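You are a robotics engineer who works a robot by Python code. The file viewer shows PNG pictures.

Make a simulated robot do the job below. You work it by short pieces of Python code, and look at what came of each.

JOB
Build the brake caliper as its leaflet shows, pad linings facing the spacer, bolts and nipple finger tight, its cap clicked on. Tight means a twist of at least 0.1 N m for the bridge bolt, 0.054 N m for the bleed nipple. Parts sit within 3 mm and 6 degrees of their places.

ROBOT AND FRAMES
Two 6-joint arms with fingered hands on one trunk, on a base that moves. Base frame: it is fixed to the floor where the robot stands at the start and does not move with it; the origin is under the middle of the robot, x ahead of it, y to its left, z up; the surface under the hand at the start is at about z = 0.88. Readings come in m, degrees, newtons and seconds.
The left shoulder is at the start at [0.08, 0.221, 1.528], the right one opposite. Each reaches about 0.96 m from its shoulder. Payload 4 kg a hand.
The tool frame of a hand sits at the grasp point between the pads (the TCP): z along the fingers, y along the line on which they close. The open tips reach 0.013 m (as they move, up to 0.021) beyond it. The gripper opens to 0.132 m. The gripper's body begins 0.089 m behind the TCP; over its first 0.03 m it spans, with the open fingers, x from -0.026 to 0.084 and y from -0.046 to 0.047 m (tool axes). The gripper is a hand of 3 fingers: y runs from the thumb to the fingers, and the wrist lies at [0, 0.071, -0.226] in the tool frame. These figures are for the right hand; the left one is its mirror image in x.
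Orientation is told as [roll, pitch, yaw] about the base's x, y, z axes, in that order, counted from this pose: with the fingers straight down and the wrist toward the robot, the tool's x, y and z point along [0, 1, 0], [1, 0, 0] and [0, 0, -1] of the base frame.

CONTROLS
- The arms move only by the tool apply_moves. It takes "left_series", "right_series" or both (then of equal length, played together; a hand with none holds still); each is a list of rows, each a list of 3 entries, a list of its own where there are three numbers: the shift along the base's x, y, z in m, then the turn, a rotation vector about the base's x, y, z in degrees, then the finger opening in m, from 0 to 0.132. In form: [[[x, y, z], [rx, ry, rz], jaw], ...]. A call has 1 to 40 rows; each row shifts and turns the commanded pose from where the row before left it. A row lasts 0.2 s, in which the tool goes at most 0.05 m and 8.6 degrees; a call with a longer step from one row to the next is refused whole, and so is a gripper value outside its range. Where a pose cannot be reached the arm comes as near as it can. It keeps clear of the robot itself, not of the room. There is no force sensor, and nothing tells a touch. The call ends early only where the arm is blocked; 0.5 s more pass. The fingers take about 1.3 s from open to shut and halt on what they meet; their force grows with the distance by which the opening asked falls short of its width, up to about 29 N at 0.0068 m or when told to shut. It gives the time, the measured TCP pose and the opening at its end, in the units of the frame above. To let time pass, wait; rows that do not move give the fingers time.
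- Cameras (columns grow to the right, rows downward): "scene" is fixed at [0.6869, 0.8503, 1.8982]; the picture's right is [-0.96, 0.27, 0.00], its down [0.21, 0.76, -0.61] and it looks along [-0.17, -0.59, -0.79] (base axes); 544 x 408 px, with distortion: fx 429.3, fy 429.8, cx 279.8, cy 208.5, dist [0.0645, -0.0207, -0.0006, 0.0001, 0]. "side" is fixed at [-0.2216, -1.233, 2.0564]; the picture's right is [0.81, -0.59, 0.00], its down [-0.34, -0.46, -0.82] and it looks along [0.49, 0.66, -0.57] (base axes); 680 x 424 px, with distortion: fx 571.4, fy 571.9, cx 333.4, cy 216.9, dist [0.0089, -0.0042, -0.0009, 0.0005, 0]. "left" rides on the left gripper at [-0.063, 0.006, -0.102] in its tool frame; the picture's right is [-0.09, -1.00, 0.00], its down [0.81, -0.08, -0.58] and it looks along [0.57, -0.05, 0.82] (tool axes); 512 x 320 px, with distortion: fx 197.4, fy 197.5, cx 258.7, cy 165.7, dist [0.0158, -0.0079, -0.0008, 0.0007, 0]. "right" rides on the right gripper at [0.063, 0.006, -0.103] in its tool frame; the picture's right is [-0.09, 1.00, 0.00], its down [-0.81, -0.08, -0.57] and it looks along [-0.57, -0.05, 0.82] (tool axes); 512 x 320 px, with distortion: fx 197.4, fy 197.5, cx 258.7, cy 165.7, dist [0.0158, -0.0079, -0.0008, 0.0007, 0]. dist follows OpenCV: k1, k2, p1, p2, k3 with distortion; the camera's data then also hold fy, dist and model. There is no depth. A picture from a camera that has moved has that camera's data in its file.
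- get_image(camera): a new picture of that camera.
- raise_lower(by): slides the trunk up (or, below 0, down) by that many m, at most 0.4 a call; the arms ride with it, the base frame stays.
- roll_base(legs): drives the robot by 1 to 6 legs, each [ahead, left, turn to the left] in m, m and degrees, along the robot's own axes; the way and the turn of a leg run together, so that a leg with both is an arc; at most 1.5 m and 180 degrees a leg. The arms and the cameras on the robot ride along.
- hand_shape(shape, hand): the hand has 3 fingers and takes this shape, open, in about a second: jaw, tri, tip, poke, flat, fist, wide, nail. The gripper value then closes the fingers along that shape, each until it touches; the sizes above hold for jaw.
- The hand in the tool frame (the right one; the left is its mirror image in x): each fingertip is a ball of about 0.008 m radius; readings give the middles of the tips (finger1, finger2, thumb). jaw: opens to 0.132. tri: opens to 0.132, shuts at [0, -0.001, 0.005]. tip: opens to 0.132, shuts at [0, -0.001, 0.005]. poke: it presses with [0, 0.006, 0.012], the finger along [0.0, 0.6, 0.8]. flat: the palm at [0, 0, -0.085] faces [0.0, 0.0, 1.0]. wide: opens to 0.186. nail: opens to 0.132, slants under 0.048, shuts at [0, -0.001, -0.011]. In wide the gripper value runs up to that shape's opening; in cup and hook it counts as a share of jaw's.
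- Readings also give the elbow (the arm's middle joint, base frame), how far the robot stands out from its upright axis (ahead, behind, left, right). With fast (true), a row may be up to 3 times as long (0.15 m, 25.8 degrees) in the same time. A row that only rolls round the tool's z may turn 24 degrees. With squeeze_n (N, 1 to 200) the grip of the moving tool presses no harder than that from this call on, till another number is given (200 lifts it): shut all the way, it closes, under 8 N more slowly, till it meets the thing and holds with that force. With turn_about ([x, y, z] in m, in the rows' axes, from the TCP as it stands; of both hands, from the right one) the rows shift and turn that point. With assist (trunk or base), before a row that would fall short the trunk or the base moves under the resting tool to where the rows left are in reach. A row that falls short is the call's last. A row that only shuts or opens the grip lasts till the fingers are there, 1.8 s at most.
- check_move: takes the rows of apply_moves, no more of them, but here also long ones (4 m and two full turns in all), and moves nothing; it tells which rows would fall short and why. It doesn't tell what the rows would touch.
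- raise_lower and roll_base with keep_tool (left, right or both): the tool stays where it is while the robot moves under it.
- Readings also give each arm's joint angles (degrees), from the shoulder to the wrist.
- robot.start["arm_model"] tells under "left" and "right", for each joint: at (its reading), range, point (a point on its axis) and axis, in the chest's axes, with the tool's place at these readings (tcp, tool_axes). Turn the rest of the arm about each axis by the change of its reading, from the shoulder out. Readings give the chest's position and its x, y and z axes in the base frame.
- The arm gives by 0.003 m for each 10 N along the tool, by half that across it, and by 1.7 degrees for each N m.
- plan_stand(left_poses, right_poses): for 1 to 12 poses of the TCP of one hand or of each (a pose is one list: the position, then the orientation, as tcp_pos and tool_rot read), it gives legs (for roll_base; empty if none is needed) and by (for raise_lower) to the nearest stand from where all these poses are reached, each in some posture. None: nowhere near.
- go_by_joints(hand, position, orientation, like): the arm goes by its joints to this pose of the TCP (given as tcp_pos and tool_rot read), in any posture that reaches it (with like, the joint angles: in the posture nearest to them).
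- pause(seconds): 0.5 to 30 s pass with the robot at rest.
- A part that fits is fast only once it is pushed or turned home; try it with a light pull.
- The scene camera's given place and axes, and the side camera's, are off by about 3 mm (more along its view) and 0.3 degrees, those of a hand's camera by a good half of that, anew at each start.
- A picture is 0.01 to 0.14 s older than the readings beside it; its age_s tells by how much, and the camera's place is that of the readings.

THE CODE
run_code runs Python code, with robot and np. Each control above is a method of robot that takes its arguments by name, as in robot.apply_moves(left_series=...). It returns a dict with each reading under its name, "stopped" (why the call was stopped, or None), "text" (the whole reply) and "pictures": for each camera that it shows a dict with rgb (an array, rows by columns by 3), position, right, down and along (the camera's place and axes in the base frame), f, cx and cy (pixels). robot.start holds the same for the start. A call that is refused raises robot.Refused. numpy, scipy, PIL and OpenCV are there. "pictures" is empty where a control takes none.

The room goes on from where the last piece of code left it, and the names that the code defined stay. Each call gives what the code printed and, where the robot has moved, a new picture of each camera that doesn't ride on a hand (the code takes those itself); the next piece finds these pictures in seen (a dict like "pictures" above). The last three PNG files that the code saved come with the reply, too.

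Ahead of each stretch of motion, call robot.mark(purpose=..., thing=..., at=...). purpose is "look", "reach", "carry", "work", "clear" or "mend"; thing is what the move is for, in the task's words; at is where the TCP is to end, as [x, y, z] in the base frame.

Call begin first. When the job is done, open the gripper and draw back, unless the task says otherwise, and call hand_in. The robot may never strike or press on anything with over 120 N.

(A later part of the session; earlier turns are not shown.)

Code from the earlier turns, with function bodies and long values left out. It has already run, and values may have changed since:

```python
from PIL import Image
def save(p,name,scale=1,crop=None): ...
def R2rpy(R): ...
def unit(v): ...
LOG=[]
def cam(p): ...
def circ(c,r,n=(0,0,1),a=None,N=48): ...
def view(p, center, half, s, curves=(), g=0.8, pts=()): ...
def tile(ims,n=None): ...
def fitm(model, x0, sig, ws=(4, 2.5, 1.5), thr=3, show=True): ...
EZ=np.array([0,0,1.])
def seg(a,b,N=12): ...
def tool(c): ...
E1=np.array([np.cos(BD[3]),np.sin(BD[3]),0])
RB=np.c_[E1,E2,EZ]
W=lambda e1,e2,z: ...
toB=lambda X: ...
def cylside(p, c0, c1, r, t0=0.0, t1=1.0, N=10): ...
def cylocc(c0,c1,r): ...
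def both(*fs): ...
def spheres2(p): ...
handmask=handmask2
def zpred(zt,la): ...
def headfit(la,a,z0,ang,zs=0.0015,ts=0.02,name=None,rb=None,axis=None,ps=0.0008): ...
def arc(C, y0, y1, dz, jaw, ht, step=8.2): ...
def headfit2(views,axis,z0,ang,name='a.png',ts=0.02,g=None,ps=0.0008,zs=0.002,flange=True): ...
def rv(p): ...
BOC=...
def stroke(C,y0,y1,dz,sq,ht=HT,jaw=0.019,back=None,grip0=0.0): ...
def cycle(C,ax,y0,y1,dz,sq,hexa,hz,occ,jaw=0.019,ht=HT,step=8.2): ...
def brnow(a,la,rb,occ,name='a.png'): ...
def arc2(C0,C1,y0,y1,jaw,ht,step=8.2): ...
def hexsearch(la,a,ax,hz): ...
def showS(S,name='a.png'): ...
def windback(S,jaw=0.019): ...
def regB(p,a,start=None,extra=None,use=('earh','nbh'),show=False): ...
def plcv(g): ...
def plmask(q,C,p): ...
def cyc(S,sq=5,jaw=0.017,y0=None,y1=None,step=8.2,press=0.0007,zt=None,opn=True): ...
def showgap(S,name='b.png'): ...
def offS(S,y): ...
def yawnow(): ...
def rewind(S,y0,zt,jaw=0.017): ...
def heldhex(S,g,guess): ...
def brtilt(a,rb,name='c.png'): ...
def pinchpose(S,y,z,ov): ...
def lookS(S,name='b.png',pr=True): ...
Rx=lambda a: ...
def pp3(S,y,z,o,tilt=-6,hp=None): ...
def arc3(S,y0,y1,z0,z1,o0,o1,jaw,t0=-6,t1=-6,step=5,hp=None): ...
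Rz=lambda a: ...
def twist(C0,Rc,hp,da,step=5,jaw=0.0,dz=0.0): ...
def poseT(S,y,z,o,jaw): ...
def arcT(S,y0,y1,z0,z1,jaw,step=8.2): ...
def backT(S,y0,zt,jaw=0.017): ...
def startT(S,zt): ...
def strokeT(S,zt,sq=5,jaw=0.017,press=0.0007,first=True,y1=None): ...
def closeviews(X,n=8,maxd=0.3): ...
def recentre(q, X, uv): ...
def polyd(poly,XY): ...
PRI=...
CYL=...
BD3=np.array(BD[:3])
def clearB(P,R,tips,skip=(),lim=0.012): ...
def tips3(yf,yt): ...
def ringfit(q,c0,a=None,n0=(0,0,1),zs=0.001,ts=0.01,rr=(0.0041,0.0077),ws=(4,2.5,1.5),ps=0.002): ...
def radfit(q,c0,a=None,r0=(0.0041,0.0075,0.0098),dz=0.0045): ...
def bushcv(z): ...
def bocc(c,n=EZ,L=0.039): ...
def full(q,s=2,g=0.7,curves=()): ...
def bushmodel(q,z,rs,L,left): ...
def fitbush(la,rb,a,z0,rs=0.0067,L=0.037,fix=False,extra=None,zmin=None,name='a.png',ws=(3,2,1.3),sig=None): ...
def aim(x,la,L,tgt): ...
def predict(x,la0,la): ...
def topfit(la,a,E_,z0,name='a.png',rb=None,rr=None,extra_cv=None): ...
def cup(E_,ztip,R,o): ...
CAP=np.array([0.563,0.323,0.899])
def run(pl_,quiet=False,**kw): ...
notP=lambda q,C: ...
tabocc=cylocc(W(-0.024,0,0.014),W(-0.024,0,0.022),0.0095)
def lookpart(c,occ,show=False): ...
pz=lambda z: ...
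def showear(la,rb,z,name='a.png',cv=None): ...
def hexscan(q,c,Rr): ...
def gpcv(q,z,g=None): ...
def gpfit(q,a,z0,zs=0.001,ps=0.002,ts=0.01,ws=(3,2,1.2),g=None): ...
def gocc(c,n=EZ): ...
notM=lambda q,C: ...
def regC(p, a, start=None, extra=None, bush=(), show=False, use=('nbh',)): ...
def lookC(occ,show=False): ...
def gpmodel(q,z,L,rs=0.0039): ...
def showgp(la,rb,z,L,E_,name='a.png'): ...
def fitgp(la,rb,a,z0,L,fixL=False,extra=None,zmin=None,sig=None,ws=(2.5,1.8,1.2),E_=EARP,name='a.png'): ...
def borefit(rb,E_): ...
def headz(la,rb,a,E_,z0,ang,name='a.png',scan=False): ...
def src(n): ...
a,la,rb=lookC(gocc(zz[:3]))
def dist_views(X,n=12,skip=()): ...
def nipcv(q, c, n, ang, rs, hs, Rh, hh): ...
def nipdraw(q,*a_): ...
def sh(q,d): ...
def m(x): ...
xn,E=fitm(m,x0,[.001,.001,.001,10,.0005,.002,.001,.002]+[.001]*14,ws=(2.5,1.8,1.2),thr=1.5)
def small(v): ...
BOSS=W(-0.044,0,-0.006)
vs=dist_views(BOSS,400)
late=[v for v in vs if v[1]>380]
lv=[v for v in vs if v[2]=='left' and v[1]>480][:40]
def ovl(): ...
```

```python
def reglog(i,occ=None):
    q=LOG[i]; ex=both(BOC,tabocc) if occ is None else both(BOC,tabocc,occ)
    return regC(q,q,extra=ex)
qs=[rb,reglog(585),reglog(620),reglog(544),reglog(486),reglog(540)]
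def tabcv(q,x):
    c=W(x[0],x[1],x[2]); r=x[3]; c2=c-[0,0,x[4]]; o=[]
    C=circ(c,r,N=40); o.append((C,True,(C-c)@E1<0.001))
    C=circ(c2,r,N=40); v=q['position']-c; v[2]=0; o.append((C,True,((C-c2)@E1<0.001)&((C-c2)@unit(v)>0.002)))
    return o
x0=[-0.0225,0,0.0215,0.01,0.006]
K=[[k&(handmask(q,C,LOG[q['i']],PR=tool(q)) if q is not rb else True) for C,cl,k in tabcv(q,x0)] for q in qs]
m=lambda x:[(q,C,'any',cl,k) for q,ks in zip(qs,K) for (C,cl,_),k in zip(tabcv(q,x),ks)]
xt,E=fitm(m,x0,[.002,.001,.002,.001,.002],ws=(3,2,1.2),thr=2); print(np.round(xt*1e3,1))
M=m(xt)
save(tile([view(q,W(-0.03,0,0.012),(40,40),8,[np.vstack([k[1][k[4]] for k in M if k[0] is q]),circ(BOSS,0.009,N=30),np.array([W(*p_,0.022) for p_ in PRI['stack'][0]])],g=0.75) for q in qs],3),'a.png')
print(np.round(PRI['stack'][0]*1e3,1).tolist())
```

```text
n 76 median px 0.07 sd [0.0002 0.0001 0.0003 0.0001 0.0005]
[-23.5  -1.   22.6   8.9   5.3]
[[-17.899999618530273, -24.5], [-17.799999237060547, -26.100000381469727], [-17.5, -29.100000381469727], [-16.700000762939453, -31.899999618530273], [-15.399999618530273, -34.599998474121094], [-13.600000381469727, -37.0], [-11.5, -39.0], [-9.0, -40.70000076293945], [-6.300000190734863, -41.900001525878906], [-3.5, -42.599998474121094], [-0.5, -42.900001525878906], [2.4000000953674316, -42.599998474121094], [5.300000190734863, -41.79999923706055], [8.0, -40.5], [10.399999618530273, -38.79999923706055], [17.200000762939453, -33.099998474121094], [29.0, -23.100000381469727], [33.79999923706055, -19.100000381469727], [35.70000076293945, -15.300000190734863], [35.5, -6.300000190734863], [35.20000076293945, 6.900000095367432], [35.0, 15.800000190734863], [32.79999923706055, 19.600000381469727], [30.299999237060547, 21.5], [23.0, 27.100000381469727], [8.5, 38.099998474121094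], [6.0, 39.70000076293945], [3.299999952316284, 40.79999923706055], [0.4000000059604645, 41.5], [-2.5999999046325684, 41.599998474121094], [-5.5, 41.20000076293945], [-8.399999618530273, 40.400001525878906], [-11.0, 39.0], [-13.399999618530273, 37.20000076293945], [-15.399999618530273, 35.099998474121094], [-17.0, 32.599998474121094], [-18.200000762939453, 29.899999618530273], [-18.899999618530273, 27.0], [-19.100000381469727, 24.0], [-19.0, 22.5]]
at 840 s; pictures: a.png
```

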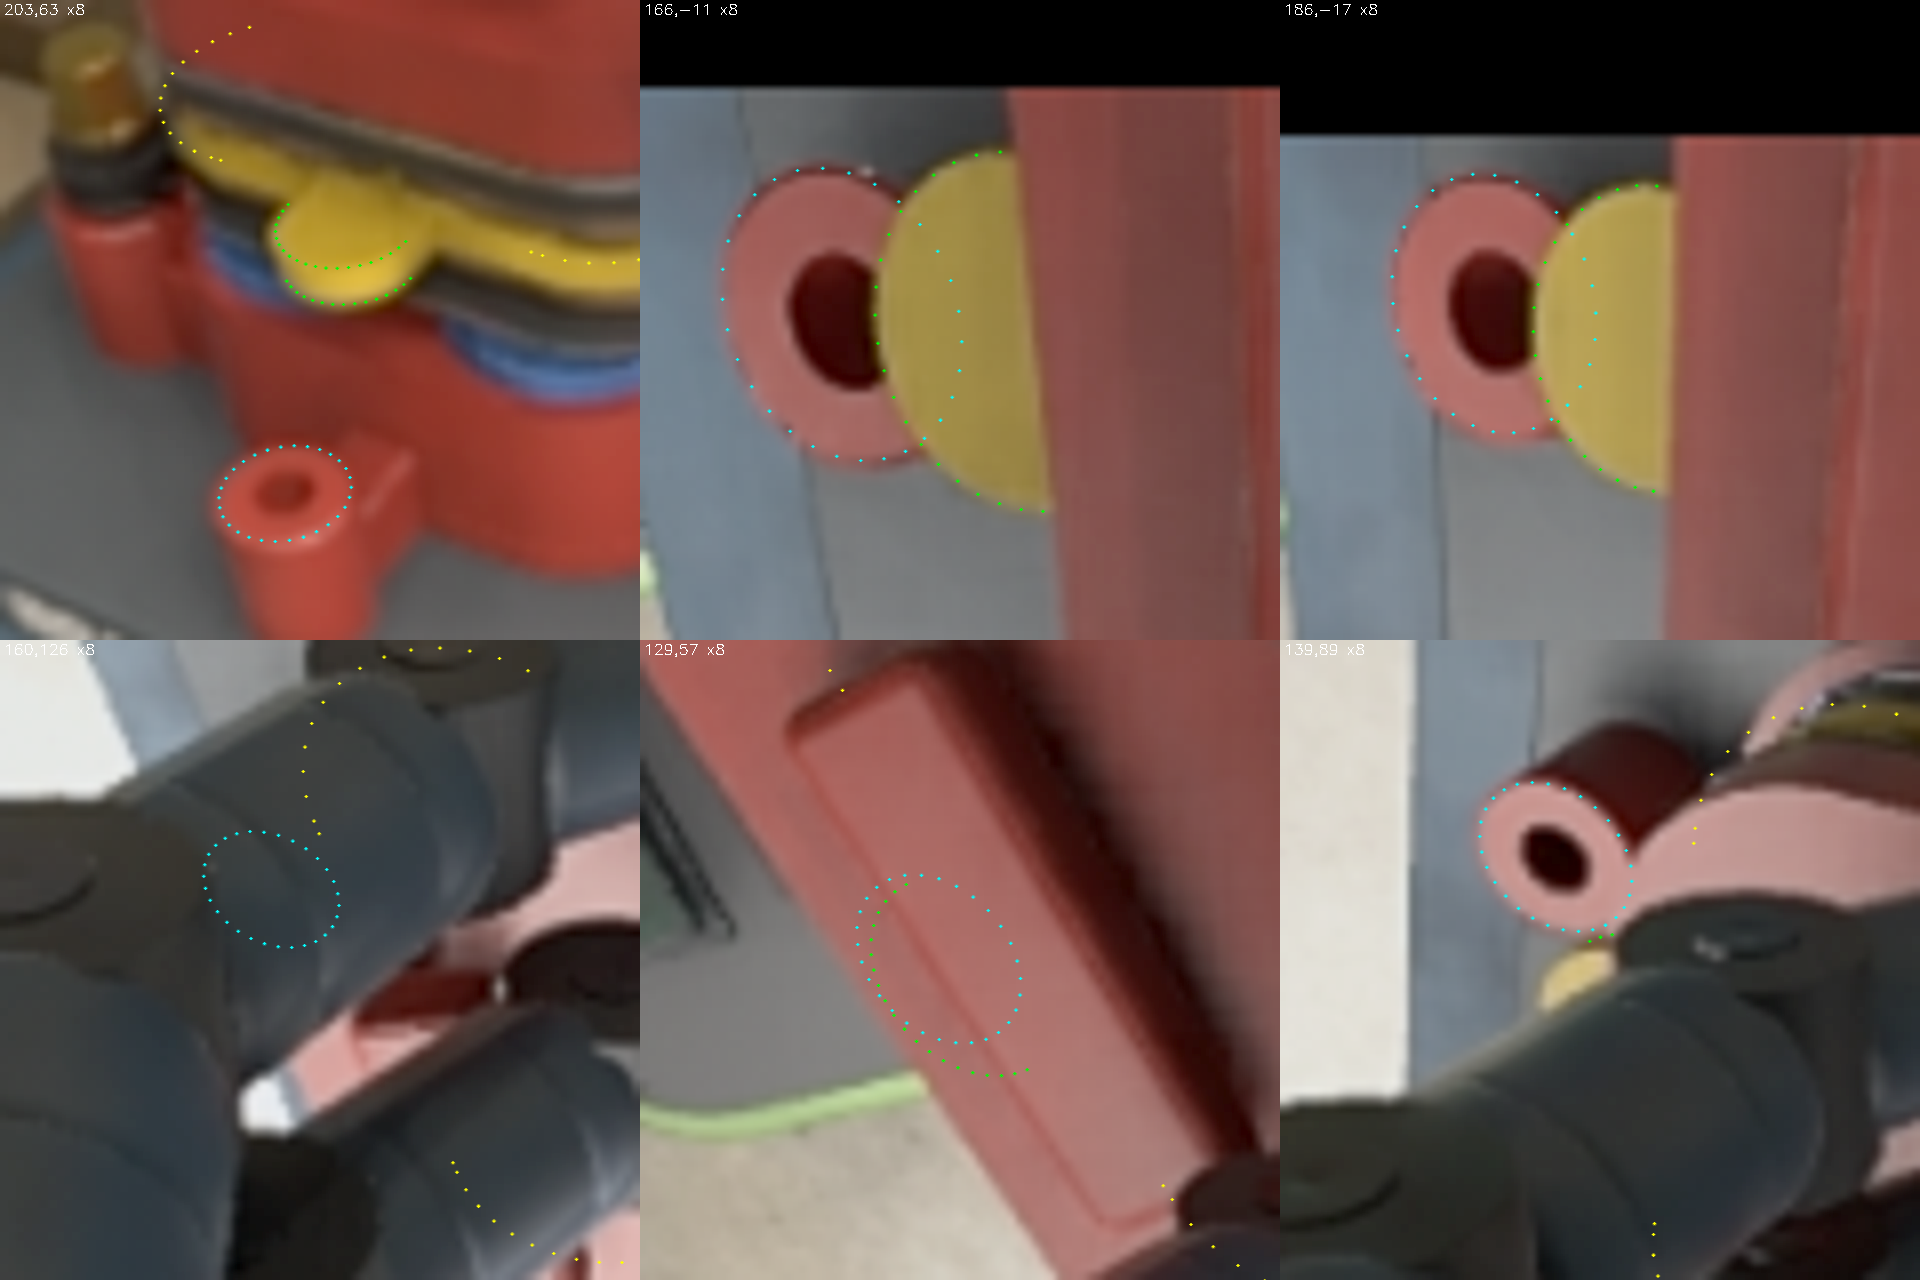

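```python
PRI['tab']=(np.array([[-0.0235,-0.010],[-0.015,-0.010],[-0.015,0.008],[-0.0235,0.008]]),0.017,0.0228)
CYL['tabr']=((-0.0235,-0.001),0.009,0.017,0.0228)
PRI['web']=(np.array([[-0.040,-0.005],[-0.018,-0.005],[-0.018,0.005],[-0.040,0.005]]),-0.032,-0.009)
CYL['gp+']=((-0.002,0.062),0.0095,-0.004,0.0195); CYL['gp-']=((-0.002,-0.062),0.0095,-0.004,0.0195)
# a signed-distance grid of the caliper (body frame, 1 mm)
gx=np.arange(-0.13,0.0605,0.001); gy=np.arange(-0.11,0.1105,0.001); gz=np.arange(-0.04,0.0905,0.001)
XY=np.array(np.meshgrid(gx,gy,indexing='ij')).reshape(2,-1).T
SDF=np.broadcast_to((gz+0.0316)[None,None,:],(len(gx),len(gy),len(gz))).astype(np.float32).copy()
def add_(d,z0,z1):
    global SDF
    d=d.reshape(len(gx),len(gy),1); dz=np.maximum(gz-z1,z0-gz)[None,None,:]
    SDF=np.minimum(SDF,np.where((d<0)&(dz<0),np.maximum(d,dz),np.hypot(np.maximum(d,0),np.maximum(dz,0))).astype(np.float32))
for k,(pl,z0,z1) in PRI.items(): add_(polyd(np.array(pl),XY),z0,z1)
for k,(c,r,z0,z1) in CYL.items(): add_(np.linalg.norm(XY-c,axis=1)-r,z0,z1)
from scipy.ndimage import map_coordinates
def sdf(X):
    I=((X-[gx[0],gy[0],gz[0]])/0.001).T; ins=(I[0]>=0)&(I[0]<=len(gx)-1)&(I[1]>=0)&(I[1]<=len(gy)-1)&(I[2]>=0)&(I[2]<=len(gz)-1)
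    return np.where(ins,map_coordinates(SDF,I,order=1,mode='nearest'),X[:,2]+np.where(X[:,0]<-0.11,0.05,0.0316))
def handsph(tips,sx=1):
    Sp=spheres2(dict(tips=tips)); Sp[:,3]-=0.0005
    nails=[[t[0]+dx,t[1],t[2]+0.008,0.002] for t in tips for dx in(-0.003,0.003)]
    body=[[sx*x,y,z,0.012] for x in(0.014,-0.02,-0.05,-0.072) for y in(-0.034,0,0.034) for z in(-0.101,-0.125)]
    return np.vstack([Sp,nails,body])
def clr(P,R,Sp):
    X=(P+Sp[:,:3]@R.T-BD3)@RB; d=sdf(X)-Sp[:,3]; i=d.argmin(); return d[i],i
def griptips(g,rc,op=0.0):
    if g==0:
        yf=np.sqrt(max(rc*rc-0.012**2,0.003**2)); h=(yf+rc)/2
        return [[-0.012,h+op,0.005],[0.012,h+op,0.005],[0,-h-op,0.004]],np.array([0,rc-h,0.0045]),np.array([0,1.,0])
    h=np.sqrt(4*rc*rc-0.012**2)/2; ys=[h+op,h+op if op else 0.006]
    ys=ys if g<0 else ys[::-1]
    return [[-0.012,ys[0],0.005],[0.012,ys[1],0.005],[0,-h-op,0.004]],np.array([g*0.006,0,0.0045]),unit([g*0.012,2*h,0.001])
def Rgrip(u,th,tl,psi):
    # u pinch line (tool); th lean about it; tl its slope; psi yaw of the pinch line in the base frame
    zt=unit(np.array([0,0,1.])-u*u[2]); w=np.cross(u,zt); n=np.cos(np.radians(th))*zt+np.sin(np.radians(th))*w
    n=np.cos(np.radians(tl))*n+np.sin(np.radians(tl))*u; uh=unit(u-n*(u@n))
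    Tt=np.c_[uh,np.cross(-n,uh),-n]; return Rz(psi)@Tt.T
def runs(ok,ps):
    out=[];s=None
    for i,o in enumerate(list(ok)+[False]):
        if o and s is None: s=i
        if not o and s is not None: out.append((int(ps[s]),int(ps[i-1]))); s=None
    return out
ps=np.arange(-180,180,3)
for g in (-1,1,0):
  for zc in (0.001,):
    t0,M,u=griptips(g,0.0128); t1,_,_=griptips(g,0.0128,0.004); Sp=np.vstack([handsph(t0),handsph(t1)])
    for th in range(-90,91,15):
        d=[]
        for psi in ps:
            R=Rgrip(u,th,0,psi); P=W(-0.044,0,zc)-R@M; d.append(clr(P,R,Sp)[0])
        d=np.array(d); print(g,zc,th,runs(d>0.001,ps),'max %.1f'%(d.max()*1e3))
```

```text
-1 0.001 -90 [] max -35.2
-1 0.001 -75 [] max -5.4
-1 0.001 -60 [] max -1.4
-1 0.001 -45 [] max -0.9
-1 0.001 -30 [] max -0.5
-1 0.001 -15 [] max -0.5
-1 0.001 0 [] max -0.5
-1 0.001 15 [] max -0.5
-1 0.001 30 [] max -1.3
-1 0.001 45 [] max -5.5
-1 0.001 60 [] max -9.4
-1 0.001 75 [] max -11.2
-1 0.001 90 [] max -18.6
1 0.001 -90 [] max -45.8
1 0.001 -75 [] max -15.7
1 0.001 -60 [] max -9.4
1 0.001 -45 [] max -5.5
1 0.001 -30 [] max -1.3
1 0.001 -15 [] max -0.5
1 0.001 0 [] max -0.5
1 0.001 15 [] max -0.5
1 0.001 30 [] max -0.5
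1 0.001 45 [] max -0.6
1 0.001 60 [] max -0.7
1 0.001 75 [] max -0.6
1 0.001 90 [] max -0.5
0 0.001 -90 [] max -33.0
0 0.001 -75 [] max -11.3
0 0.001 -60 [] max -9.4
0 0.001 -45 [] max -7.2
0 0.001 -30 [] max -5.3
0 0.001 -15 [] max -3.1
0 0.001 0 [] max -0.9
0 0.001 15 [] max -3.1
0 0.001 30 [] max -5.3
0 0.001 45 [] max -7.2
0 0.001 60 [] max -9.4
0 0.001 75 [] max -11.3
0 0.001 90 [] max -11.9
at 840 s; pictures: none, as the robot has not moved
```

```python
def handsph(tips,sx=1):
    Sp=spheres2(dict(tips=tips)); Sp[:,3]-=0.0005
    n=len(Sp)//3
    for i in range(3): Sp[i*n:i*n+6,3]=np.linspace(0.0073,0.009,7)[:-1]
    nails=[[t[0]+dx,t[1],t[2]+0.008,0.002] for t in tips for dx in(-0.003,0.003)]
    body=[[sx*x,y,z,0.012] for x in(0.014,-0.02,-0.05,-0.072) for y in(-0.034,0,0.034) for z in(-0.101,-0.125)]
    return np.vstack([Sp,nails,body])
for g in (-1,1,0):
  for zc in (0.002,):
    t0,M,u=griptips(g,0.0128); t1,_,_=griptips(g,0.0128,0.004); Sp=np.vstack([handsph(t0),handsph(t1)])
    for th in range(-90,91,15):
        d=[]
        for psi in ps:
            R=Rgrip(u,th,0,psi); P=W(-0.044,0,zc)-R@M; d.append(clr(P,R,Sp)[0])
        d=np.array(d); print(g,zc,th,runs(d>0.0008,ps),'max %.1f'%(d.max()*1e3),'| >0:',runs(d>0.0,ps))
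```

```text
-1 0.002 -90 [] max -34.2 | >0: []
-1 0.002 -75 [] max -4.4 | >0: []
-1 0.002 -60 [] max -1.2 | >0: []
-1 0.002 -45 [] max -0.9 | >0: []
-1 0.002 -30 [] max 0.2 | >0: [(-141, -135)]
-1 0.002 -15 [] max 0.1 | >0: [(-132, -123), (72, 90)]
-1 0.002 0 [] max 0.4 | >0: [(-123, -114), (57, 102)]
-1 0.002 15 [] max 0.7 | >0: [(45, 120)]
-1 0.002 30 [] max -1.3 | >0: []
-1 0.002 45 [] max -5.5 | >0: []
-1 0.002 60 [] max -9.4 | >0: []
-1 0.002 75 [] max -11.0 | >0: []
-1 0.002 90 [] max -17.6 | >0: []
1 0.002 -90 [] max -44.8 | >0: []
1 0.002 -75 [] max -14.7 | >0: []
1 0.002 -60 [] max -9.4 | >0: []
1 0.002 -45 [] max -5.5 | >0: []
1 0.002 -30 [] max -1.3 | >0: []
1 0.002 -15 [] max 0.7 | >0: [(-102, -27)]
1 0.002 0 [] max 0.4 | >0: [(-84, -39), (132, 141)]
1 0.002 15 [] max 0.1 | >0: [(-72, -57), (135, 153)]
1 0.002 30 [] max 0.2 | >0: [(147, 159)]
1 0.002 45 [] max 0.1 | >0: [(162, 162)]
1 0.002 60 [] max -0.5 | >0: []
1 0.002 75 [] max -0.4 | >0: []
1 0.002 90 [(84, 102)] max 1.6 | >0: [(78, 117)]
0 0.002 -90 [] max -32.0 | >0: []
0 0.002 -75 [] max -10.8 | >0: []
0 0.002 -60 [] max -9.1 | >0: []
0 0.002 -45 [] max -7.0 | >0: []
0 0.002 -30 [] max -5.2 | >0: []
0 0.002 -15 [] max -3.1 | >0: []
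0 0.002 0 [] max -0.9 | >0: []
0 0.002 15 [] max -3.1 | >0: []
0 0.002 30 [] max -5.2 | >0: []
0 0.002 45 [] max -7.0 | >0: []
0 0.002 60 [] max -9.1 | >0: []
0 0.002 75 [] max -10.8 | >0: []
0 0.002 90 [] max -11.2 | >0: []
at 840 s; pictures: none, as the robot has not moved
```

```python
SDF=np.broadcast_to((gz+0.0316)[None,None,:],(len(gx),len(gy),len(gz))).astype(np.float32).copy()
for k,(pl,z0,z1) in PRI.items():
    if k!='web': add_(polyd(np.array(pl),XY),z0,z1)
for k,(c,r,z0,z1) in CYL.items():
    if k!='boss': add_(np.linalg.norm(XY-c,axis=1)-r,z0,z1)
def cyld(X,c,r,z0,z1):
    d=np.linalg.norm(X[:,:2]-c,axis=1)-r; dz=np.maximum(X[:,2]-z1,z0-X[:,2])
    return np.where((d<0)&(dz<0),np.maximum(d,dz),np.hypot(np.maximum(d,0),np.maximum(dz,0)))
def bossclr(P,R,Sp):
    X=(P+Sp[:,:3]@R.T-BD3)@RB; d=cyld(X,[-0.044,0],0.009,-0.032,-0.006)-Sp[:,3]; return d
for nm,rc,zc in (('hex',0.0128,0.0015),('hex',0.0128,0.004),('stem',0.0103,0.010)):
  for g in (-1,1):
    t0,M,u=griptips(g,rc); t1,_,_=griptips(g,rc,0.004); S0=handsph(t0); Sp=np.vstack([S0,handsph(t1)])
    for th in (0,10,15,20,25,30,40,50):
        th=-g*th; d=[]
        for psi in ps:
            R=Rgrip(u,th,0,psi); P=W(-0.044,0,zc)-R@M; d.append(clr(P,R,Sp)[0])
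        d=np.array(d); b=bossclr(P,R,S0); n=20
        print(nm,zc,g,th,'>1.5',runs(d>0.0015,ps),'>3',runs(d>0.003,ps),'boss',np.round([b[:n].min()*1e3,b[n:2*n].min()*1e3,b[2*n:3*n].min()*1e3,b[60:66].min()*1e3],1))
```

```text
hex 0.0015 -1 0 >1.5 [(-120, -120), (57, 99)] >3 [(60, 99)] boss [1.1 4.8 1.1 0.4]
hex 0.0015 -1 10 >1.5 [(51, 114)] >3 [(54, 111)] boss [1.1 3.  1.1 0.8]
hex 0.0015 -1 15 >1.5 [(48, 117)] >3 [(51, 117)] boss [1.1 2.1 1.1 0.7]
hex 0.0015 -1 20 >1.5 [(48, 123)] >3 [(51, 120)] boss [1.1 1.4 1.1 0.7]
hex 0.0015 -1 25 >1.5 [(45, 129)] >3 [(48, 126)] boss [1.1 0.7 1.1 0. ]
hex 0.0015 -1 30 >1.5 [(45, 132)] >3 [(48, 129)] boss [ 1.1 -0.1  1.1 -1.3]
hex 0.0015 -1 40 >1.5 [(42, 141)] >3 [(45, 138)] boss [ 1.1 -2.   1.1 -4.1]
hex 0.0015 -1 50 >1.5 [(42, 147)] >3 [(45, 144)] boss [ 1.1 -4.3  1.1 -7. ]
hex 0.0015 1 0 >1.5 [(-84, -42), (138, 138)] >3 [(-81, -45)] boss [4.8 1.1 1.1 0.4]
hex 0.0015 1 -10 >1.5 [(-96, -33)] >3 [(-93, -36)] boss [3.  1.1 1.1 0.8]
hex 0.0015 1 -15 >1.5 [(-102, -30)] >3 [(-99, -33)] boss [2.1 1.1 1.1 0.7]
hex 0.0015 1 -20 >1.5 [(-105, -30)] >3 [(-102, -33)] boss [1.4 1.1 1.1 0.7]
hex 0.0015 1 -25 >1.5 [(-111, -27)] >3 [(-108, -30)] boss [0.7 1.1 1.1 0. ]
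hex 0.0015 1 -30 >1.5 [(-114, -27)] >3 [(-111, -30)] boss [-0.1  1.1  1.1 -1.3]
hex 0.0015 1 -40 >1.5 [(-123, -24)] >3 [(-120, -27)] boss [-2.   1.1  1.1 -4.1]
hex 0.0015 1 -50 >1.5 [(-129, -24)] >3 [(-126, -27)] boss [-4.3  1.1  1.1 -7. ]
hex 0.004 -1 0 >1.5 [(-120, -120), (57, 102)] >3 [(60, 99)] boss [3.4 6.4 3.4 1.2]
hex 0.004 -1 10 >1.5 [(51, 114)] >3 [(54, 111)] boss [3.4 4.1 3.4 1.2]
hex 0.004 -1 15 >1.5 [(48, 120)] >3 [(51, 117)] boss [3.4 3.  3.4 1.1]
hex 0.004 -1 20 >1.5 [(48, 123)] >3 [(51, 123)] boss [3.4 1.9 3.4 1.1]
hex 0.004 -1 25 >1.5 [(45, 129)] >3 [(48, 126)] boss [3.4 0.8 3.4 0. ]
hex 0.004 -1 30 >1.5 [(45, 132)] >3 [(48, 129)] boss [ 3.4 -0.1  3.4 -1.3]
hex 0.004 -1 40 >1.5 [(42, 141)] >3 [(45, 135)] boss [ 3.4 -2.   3.4 -4.1]
hex 0.004 -1 50 >1.5 [(42, 144)] >3 [(45, 138)] boss [ 3.4 -4.3  3.4 -7. ]
hex 0.004 1 0 >1.5 [(-84, -39), (138, 138)] >3 [(-84, -42)] boss [6.4 3.4 3.4 1.2]
hex 0.004 1 -10 >1.5 [(-96, -33)] >3 [(-93, -36)] boss [4.1 3.4 3.4 1.2]
hex 0.004 1 -15 >1.5 [(-102, -30)] >3 [(-99, -33)] boss [3.  3.4 3.4 1.1]
hex 0.004 1 -20 >1.5 [(-105, -30)] >3 [(-102, -33)] boss [1.9 3.4 3.4 1.1]
hex 0.004 1 -25 >1.5 [(-111, -27)] >3 [(-108, -30)] boss [0.8 3.4 3.4 0. ]
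hex 0.004 1 -30 >1.5 [(-114, -27)] >3 [(-111, -30)] boss [-0.1  3.4  3.4 -1.3]
hex 0.004 1 -40 >1.5 [(-123, -24)] >3 [(-120, -27)] boss [-2.   3.4  3.4 -4.1]
hex 0.004 1 -50 >1.5 [(-129, -24)] >3 [(-126, -27)] boss [-4.3  3.4  3.4 -7. ]
stem 0.01 -1 0 >1.5 [(54, 96)] >3 [(63, 96)] boss [ 8.8 10.9  8.8  5.9]
stem 0.01 -1 10 >1.5 [(51, 108)] >3 [(60, 105)] boss [8.8 8.1 8.8 5.1]
stem 0.01 -1 15 >1.5 [(51, 114)] >3 [(60, 111)] boss [8.8 6.7 8.8 3.6]
stem 0.01 -1 20 >1.5 [(48, 120)] >3 [(60, 114)] boss [8.8 5.3 8.8 2.1]
stem 0.01 -1 25 >1.5 [(48, 120)] >3 [(60, 114)] boss [8.8 3.8 8.8 0.6]
stem 0.01 -1 30 >1.5 [(48, 123)] >3 [(60, 114)] boss [ 8.8  2.3  8.8 -0.9]
stem 0.01 -1 40 >1.5 [(48, 123)] >3 [(60, 117)] boss [ 8.8 -0.6  8.8 -2.7]
stem 0.01 -1 50 >1.5 [(48, 126)] >3 [(60, 120)] boss [ 8.8 -3.5  8.8 -3.6]
stem 0.01 1 0 >1.5 [(-81, -42)] >3 [(-78, -51)] boss [10.9  8.8  8.8  5.9]
stem 0.01 1 -10 >1.5 [(-93, -39)] >3 [(-90, -48)] boss [8.1 8.8 8.8 5.1]
stem 0.01 1 -15 >1.5 [(-99, -39)] >3 [(-96, -48)] boss [6.7 8.8 8.8 3.6]
stem 0.01 1 -20 >1.5 [(-105, -39)] >3 [(-102, -48)] boss [5.3 8.8 8.8 2.1]
stem 0.01 1 -25 >1.5 [(-108, -36)] >3 [(-102, -48)] boss [3.8 8.8 8.8 0.6]
stem 0.01 1 -30 >1.5 [(-111, -36)] >3 [(-105, -48)] boss [ 2.3  8.8  8.8 -0.9]
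stem 0.01 1 -40 >1.5 [(-114, -36)] >3 [(-108, -48)] boss [-0.6  8.8  8.8 -2.7]
stem 0.01 1 -50 >1.5 [(-114, -36)] >3 [(-108, -48)] boss [-3.5  8.8  8.8 -3.6]
at 840 s; pictures: none, as the robot has not moved
```

```python
ids=[381,380,96,182,183,116,98]; qn=[sh(cam(LOG[i]),xn[8+2*k:10+2*k]) for k,i in enumerate(ids)]
def blk(x,N=10):
    c=np.r_[xn[:2],x[0]]; a_=Rz(x[3]); V=[c+a_@np.array([sx*x[1],sy*x[2],0]) for sx,sy in((1,1),(-1,1),(-1,-1),(1,-1),(1,1))]
    return [seg(V[i]+0.08*(V[i+1]-V[i]),V[i]+0.92*(V[i+1]-V[i]),N) for i in range(4)]
x0=[0.896,0.011,0.011,0]
save(tile([view(q,xn[:3]-[0,0,0.016],(40,40),6,[np.vstack(blk(x0)),np.vstack(blk([0.8874]+x0[1:]))],g=0.8) for q in qn],4),'a.png')
```

```text
at 840 s; pictures: a.png
```

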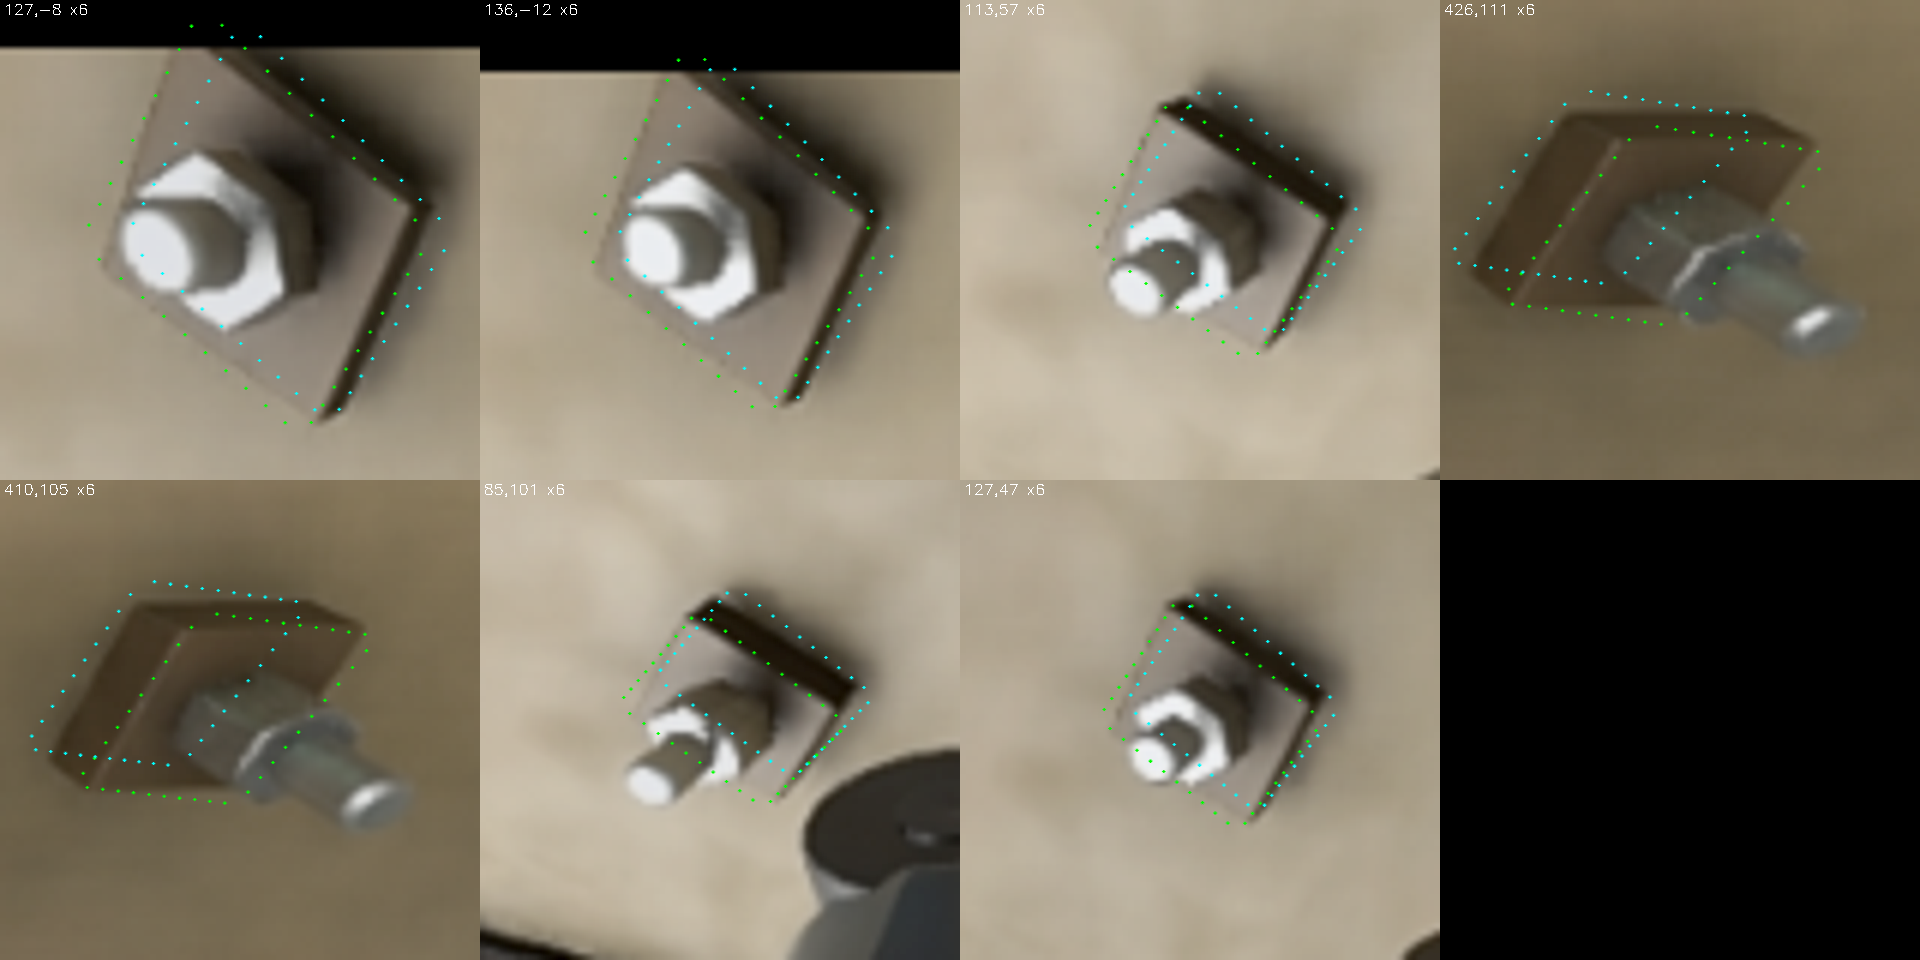

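```python
x0=[0.8952,0.0102,0.0102,-5]
K=[[cylocc(xn[:3],xn[:3]-[0,0,0.019],0.0068)(q,C) for C in blk(x0)] for q in qn]
m=lambda x:[(q,C,'any',False,k) for q,ks in zip(qn,K) for C,k in zip(blk(x),ks)]
xb,E=fitm(m,x0,[.002,.001,.001,5],ws=(2.5,1.8,1.2),thr=1.0); print(xb)
save(tile([view(q,xn[:3]-[0,0,0.016],(40,40),6,[np.vstack(blk(xb)),np.vstack(blk(np.r_[0.8874,xb[1:]]))],g=0.8) for q in qn],4),'a.png')
def capcv(q,c,n,r,h,ch=0.001):
    n=unit(n); o=[]; v=q['position']-c; v=unit(v-n*(v@n))
    C=circ(c-n*ch,r,n,N=32); o.append((C,True,(C-c)@v<-0.2*r))
    C=circ(c-n*(h-0.0005),r,n,N=32); o.append((C,True,(C-c)@v>0.2*r))
    for C in cylside(q,c,c-n*h,r,0.15,0.9,8): o.append((C,False,np.ones(8,bool)))
    return o
idc=[14,115,206,597,599,614,580,230]; qc=[cam(LOG[i]) for i in idc]
save(tile([view(q,CAP-[0,0,0.004],(30,30),8,[np.vstack([C[k] for C,cl,k in capcv(q,CAP+[0,0,0.003],EZ,0.007,0.0146)])],g=0.5) for q in qc],4),'b.png')
```

```text
n 160 median px 0.20 sd [0.0002 0.0001 0.0001 0.7044]
[0.8955 0.0107 0.01   8.4202]
at 840 s; pictures: a.png, b.png
```

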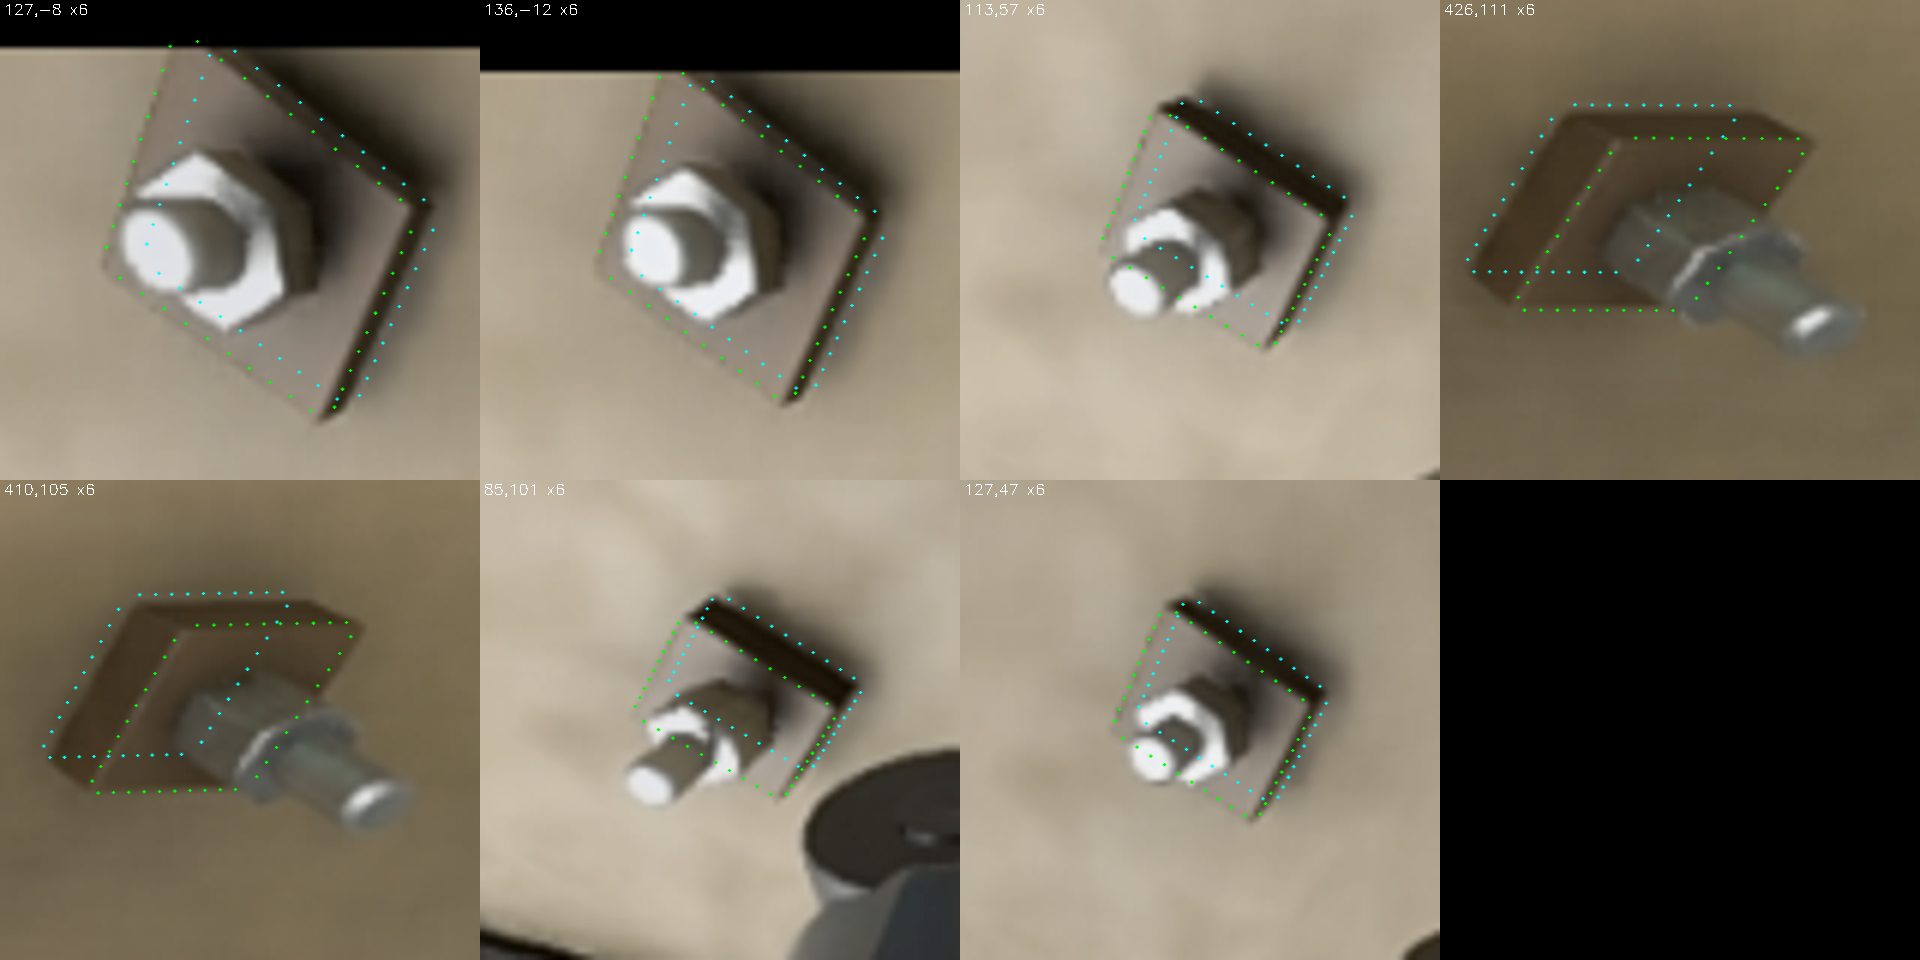

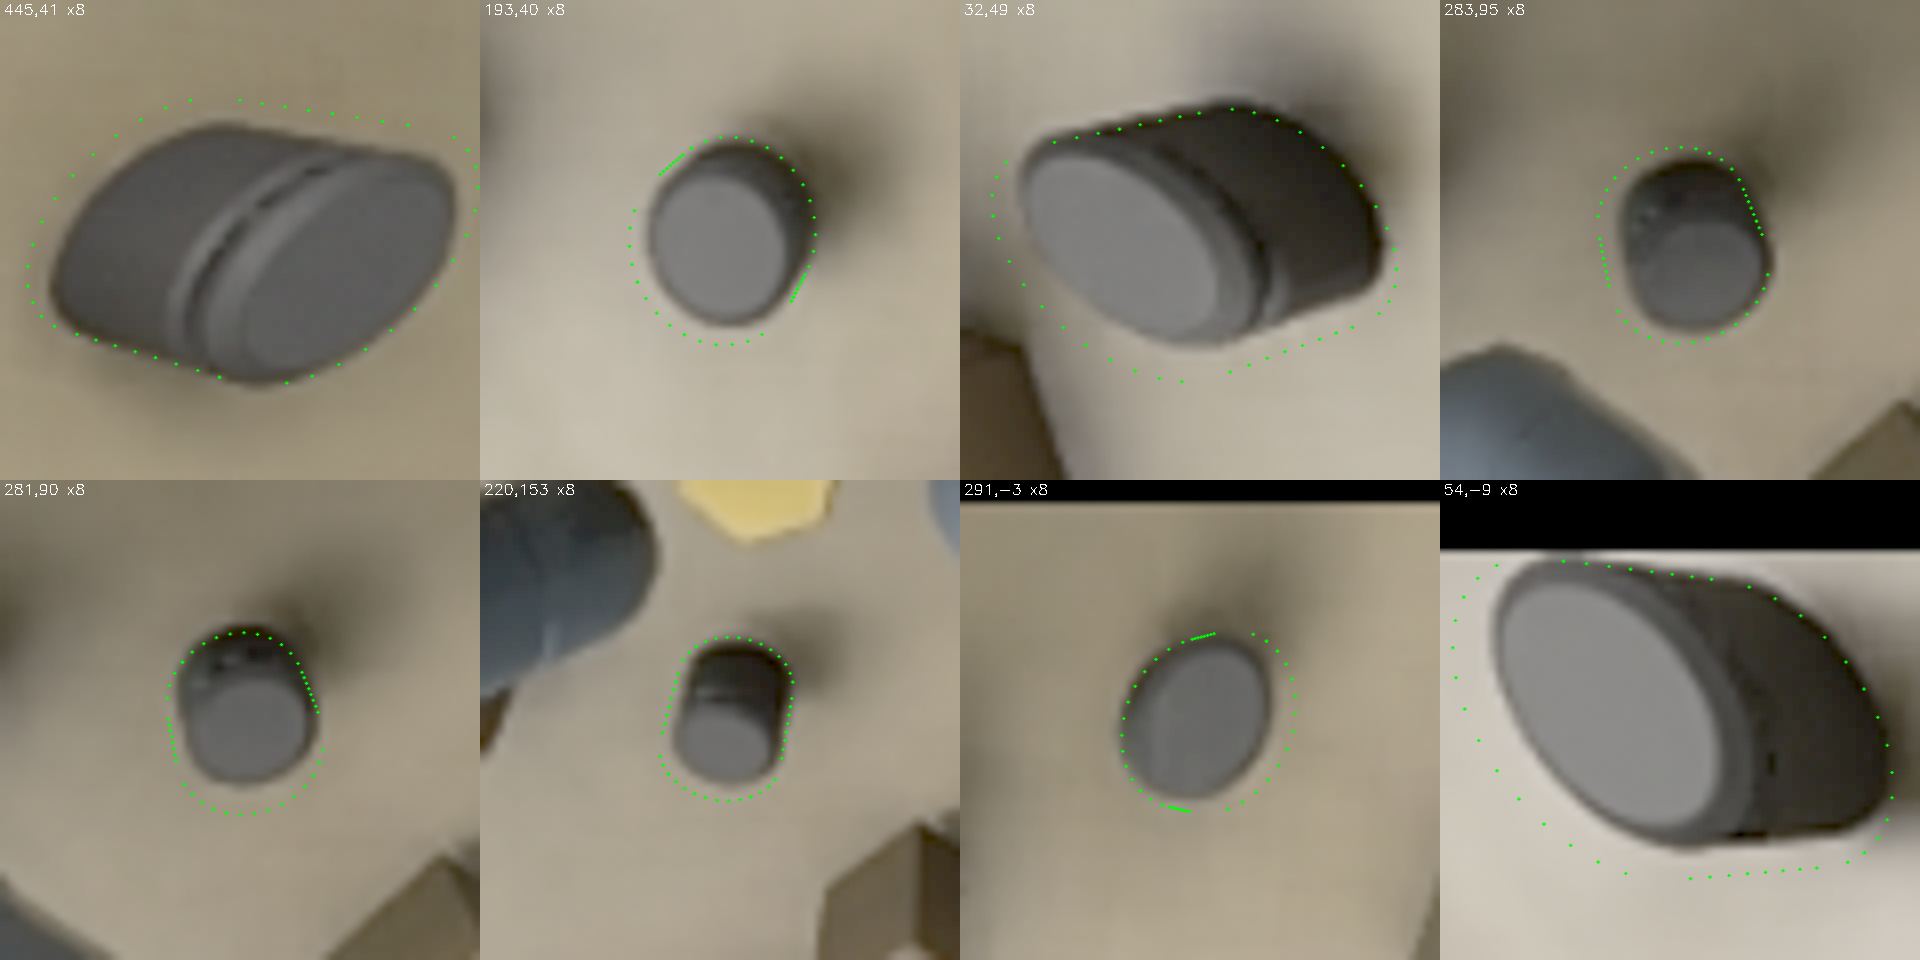

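```python
for q in LOG[84:135]:
    if q['side']=='left':
        t=np.array(q['tips']); print(q['i'],q['shape'],np.round(q['cmd'][0],4),np.round(R2rpy(q['cmd'][1])).astype(int),round(float(q['cmd'][2]),3),np.round(t*1e3,1).tolist())
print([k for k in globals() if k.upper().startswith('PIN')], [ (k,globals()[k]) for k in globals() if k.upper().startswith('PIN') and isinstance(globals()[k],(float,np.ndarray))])
```

```text
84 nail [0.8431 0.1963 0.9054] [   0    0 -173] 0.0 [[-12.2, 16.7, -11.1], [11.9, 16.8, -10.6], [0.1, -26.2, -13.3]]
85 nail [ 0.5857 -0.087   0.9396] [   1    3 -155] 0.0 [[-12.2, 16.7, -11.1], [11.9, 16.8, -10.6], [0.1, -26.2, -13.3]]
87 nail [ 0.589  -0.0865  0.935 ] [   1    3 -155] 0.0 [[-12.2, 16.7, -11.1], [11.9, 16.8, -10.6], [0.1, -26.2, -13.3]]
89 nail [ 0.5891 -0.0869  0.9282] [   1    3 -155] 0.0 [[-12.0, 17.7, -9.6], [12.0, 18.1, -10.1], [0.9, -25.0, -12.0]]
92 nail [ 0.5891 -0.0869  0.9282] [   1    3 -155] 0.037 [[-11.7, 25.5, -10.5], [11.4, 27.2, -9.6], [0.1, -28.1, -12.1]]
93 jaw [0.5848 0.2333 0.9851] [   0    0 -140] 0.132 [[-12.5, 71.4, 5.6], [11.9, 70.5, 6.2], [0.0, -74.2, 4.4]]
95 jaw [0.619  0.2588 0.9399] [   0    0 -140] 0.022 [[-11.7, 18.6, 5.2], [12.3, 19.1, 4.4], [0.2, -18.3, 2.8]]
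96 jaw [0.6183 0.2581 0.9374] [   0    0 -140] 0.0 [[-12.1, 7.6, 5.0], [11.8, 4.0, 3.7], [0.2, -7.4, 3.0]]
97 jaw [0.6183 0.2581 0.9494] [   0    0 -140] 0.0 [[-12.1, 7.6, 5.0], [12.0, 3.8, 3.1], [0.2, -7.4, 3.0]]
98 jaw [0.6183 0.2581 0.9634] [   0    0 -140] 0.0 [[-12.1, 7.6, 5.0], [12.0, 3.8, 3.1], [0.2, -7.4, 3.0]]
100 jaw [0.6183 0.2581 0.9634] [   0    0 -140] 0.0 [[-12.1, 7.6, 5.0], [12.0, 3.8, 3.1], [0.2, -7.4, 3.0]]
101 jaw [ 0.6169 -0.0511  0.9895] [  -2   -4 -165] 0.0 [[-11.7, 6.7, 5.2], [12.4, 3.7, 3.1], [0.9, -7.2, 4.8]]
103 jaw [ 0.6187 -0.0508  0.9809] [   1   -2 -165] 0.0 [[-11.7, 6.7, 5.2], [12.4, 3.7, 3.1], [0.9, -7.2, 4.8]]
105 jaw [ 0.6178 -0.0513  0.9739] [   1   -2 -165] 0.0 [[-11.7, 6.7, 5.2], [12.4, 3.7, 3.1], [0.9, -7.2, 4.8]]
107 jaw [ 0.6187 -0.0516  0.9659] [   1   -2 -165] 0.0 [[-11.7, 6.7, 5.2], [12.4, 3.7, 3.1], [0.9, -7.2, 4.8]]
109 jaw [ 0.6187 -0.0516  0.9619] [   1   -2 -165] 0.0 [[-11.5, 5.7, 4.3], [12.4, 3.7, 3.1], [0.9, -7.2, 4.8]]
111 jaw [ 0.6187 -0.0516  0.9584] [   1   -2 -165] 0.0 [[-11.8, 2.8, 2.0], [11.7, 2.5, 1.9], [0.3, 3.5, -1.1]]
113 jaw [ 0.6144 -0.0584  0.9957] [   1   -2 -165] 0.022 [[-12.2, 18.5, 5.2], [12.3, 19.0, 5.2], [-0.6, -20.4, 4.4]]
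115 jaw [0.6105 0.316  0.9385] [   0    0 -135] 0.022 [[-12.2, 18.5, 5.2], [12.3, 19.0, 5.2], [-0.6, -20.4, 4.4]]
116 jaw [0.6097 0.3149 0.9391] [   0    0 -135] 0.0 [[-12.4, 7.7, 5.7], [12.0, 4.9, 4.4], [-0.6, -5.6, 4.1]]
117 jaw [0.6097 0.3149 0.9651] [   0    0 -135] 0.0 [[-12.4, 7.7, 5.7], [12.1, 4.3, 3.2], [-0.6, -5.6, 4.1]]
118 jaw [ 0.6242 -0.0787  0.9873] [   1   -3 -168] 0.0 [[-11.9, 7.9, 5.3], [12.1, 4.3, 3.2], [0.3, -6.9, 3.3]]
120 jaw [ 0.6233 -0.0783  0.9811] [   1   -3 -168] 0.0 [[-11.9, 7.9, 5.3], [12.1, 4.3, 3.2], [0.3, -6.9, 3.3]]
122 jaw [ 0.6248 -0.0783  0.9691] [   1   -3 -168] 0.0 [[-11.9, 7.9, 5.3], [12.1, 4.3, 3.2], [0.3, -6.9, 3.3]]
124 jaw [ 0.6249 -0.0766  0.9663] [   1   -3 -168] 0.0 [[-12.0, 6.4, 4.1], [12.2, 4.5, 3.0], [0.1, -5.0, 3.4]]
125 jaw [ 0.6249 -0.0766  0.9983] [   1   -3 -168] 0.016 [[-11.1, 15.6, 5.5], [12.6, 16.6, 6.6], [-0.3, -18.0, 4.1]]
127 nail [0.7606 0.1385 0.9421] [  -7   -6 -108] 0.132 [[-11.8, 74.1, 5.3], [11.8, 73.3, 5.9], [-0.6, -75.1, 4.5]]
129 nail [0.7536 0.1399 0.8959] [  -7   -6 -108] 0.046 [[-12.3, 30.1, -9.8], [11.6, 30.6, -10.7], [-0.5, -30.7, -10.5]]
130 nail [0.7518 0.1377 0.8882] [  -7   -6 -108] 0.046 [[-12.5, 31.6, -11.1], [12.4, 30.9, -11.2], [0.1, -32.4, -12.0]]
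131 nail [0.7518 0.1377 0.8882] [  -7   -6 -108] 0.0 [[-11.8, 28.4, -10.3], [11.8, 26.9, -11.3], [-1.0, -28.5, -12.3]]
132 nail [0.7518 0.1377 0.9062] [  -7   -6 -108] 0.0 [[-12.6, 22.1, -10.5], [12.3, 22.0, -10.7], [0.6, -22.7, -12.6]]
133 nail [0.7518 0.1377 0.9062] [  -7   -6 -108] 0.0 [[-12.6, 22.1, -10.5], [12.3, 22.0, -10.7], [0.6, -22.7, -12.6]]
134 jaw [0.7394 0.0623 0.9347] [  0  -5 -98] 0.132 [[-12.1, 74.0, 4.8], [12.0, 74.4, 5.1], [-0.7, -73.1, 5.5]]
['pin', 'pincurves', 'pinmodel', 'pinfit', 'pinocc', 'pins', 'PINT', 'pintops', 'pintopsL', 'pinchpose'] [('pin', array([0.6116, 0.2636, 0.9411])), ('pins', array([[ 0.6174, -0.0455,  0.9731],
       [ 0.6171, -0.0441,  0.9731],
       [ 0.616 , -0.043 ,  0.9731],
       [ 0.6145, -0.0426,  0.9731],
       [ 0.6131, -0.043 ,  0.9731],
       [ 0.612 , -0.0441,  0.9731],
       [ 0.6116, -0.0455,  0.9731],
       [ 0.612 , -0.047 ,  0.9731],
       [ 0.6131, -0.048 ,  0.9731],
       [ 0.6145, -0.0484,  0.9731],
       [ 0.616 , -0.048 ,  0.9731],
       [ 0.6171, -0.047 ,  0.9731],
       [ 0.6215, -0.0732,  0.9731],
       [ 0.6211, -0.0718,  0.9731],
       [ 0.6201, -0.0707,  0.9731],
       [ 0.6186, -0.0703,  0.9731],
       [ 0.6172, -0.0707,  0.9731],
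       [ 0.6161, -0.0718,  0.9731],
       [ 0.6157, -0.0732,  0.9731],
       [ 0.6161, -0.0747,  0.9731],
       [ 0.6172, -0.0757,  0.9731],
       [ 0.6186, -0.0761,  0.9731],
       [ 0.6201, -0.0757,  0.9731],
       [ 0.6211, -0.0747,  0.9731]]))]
at 840 s; pictures: none, as the robot has not moved
```

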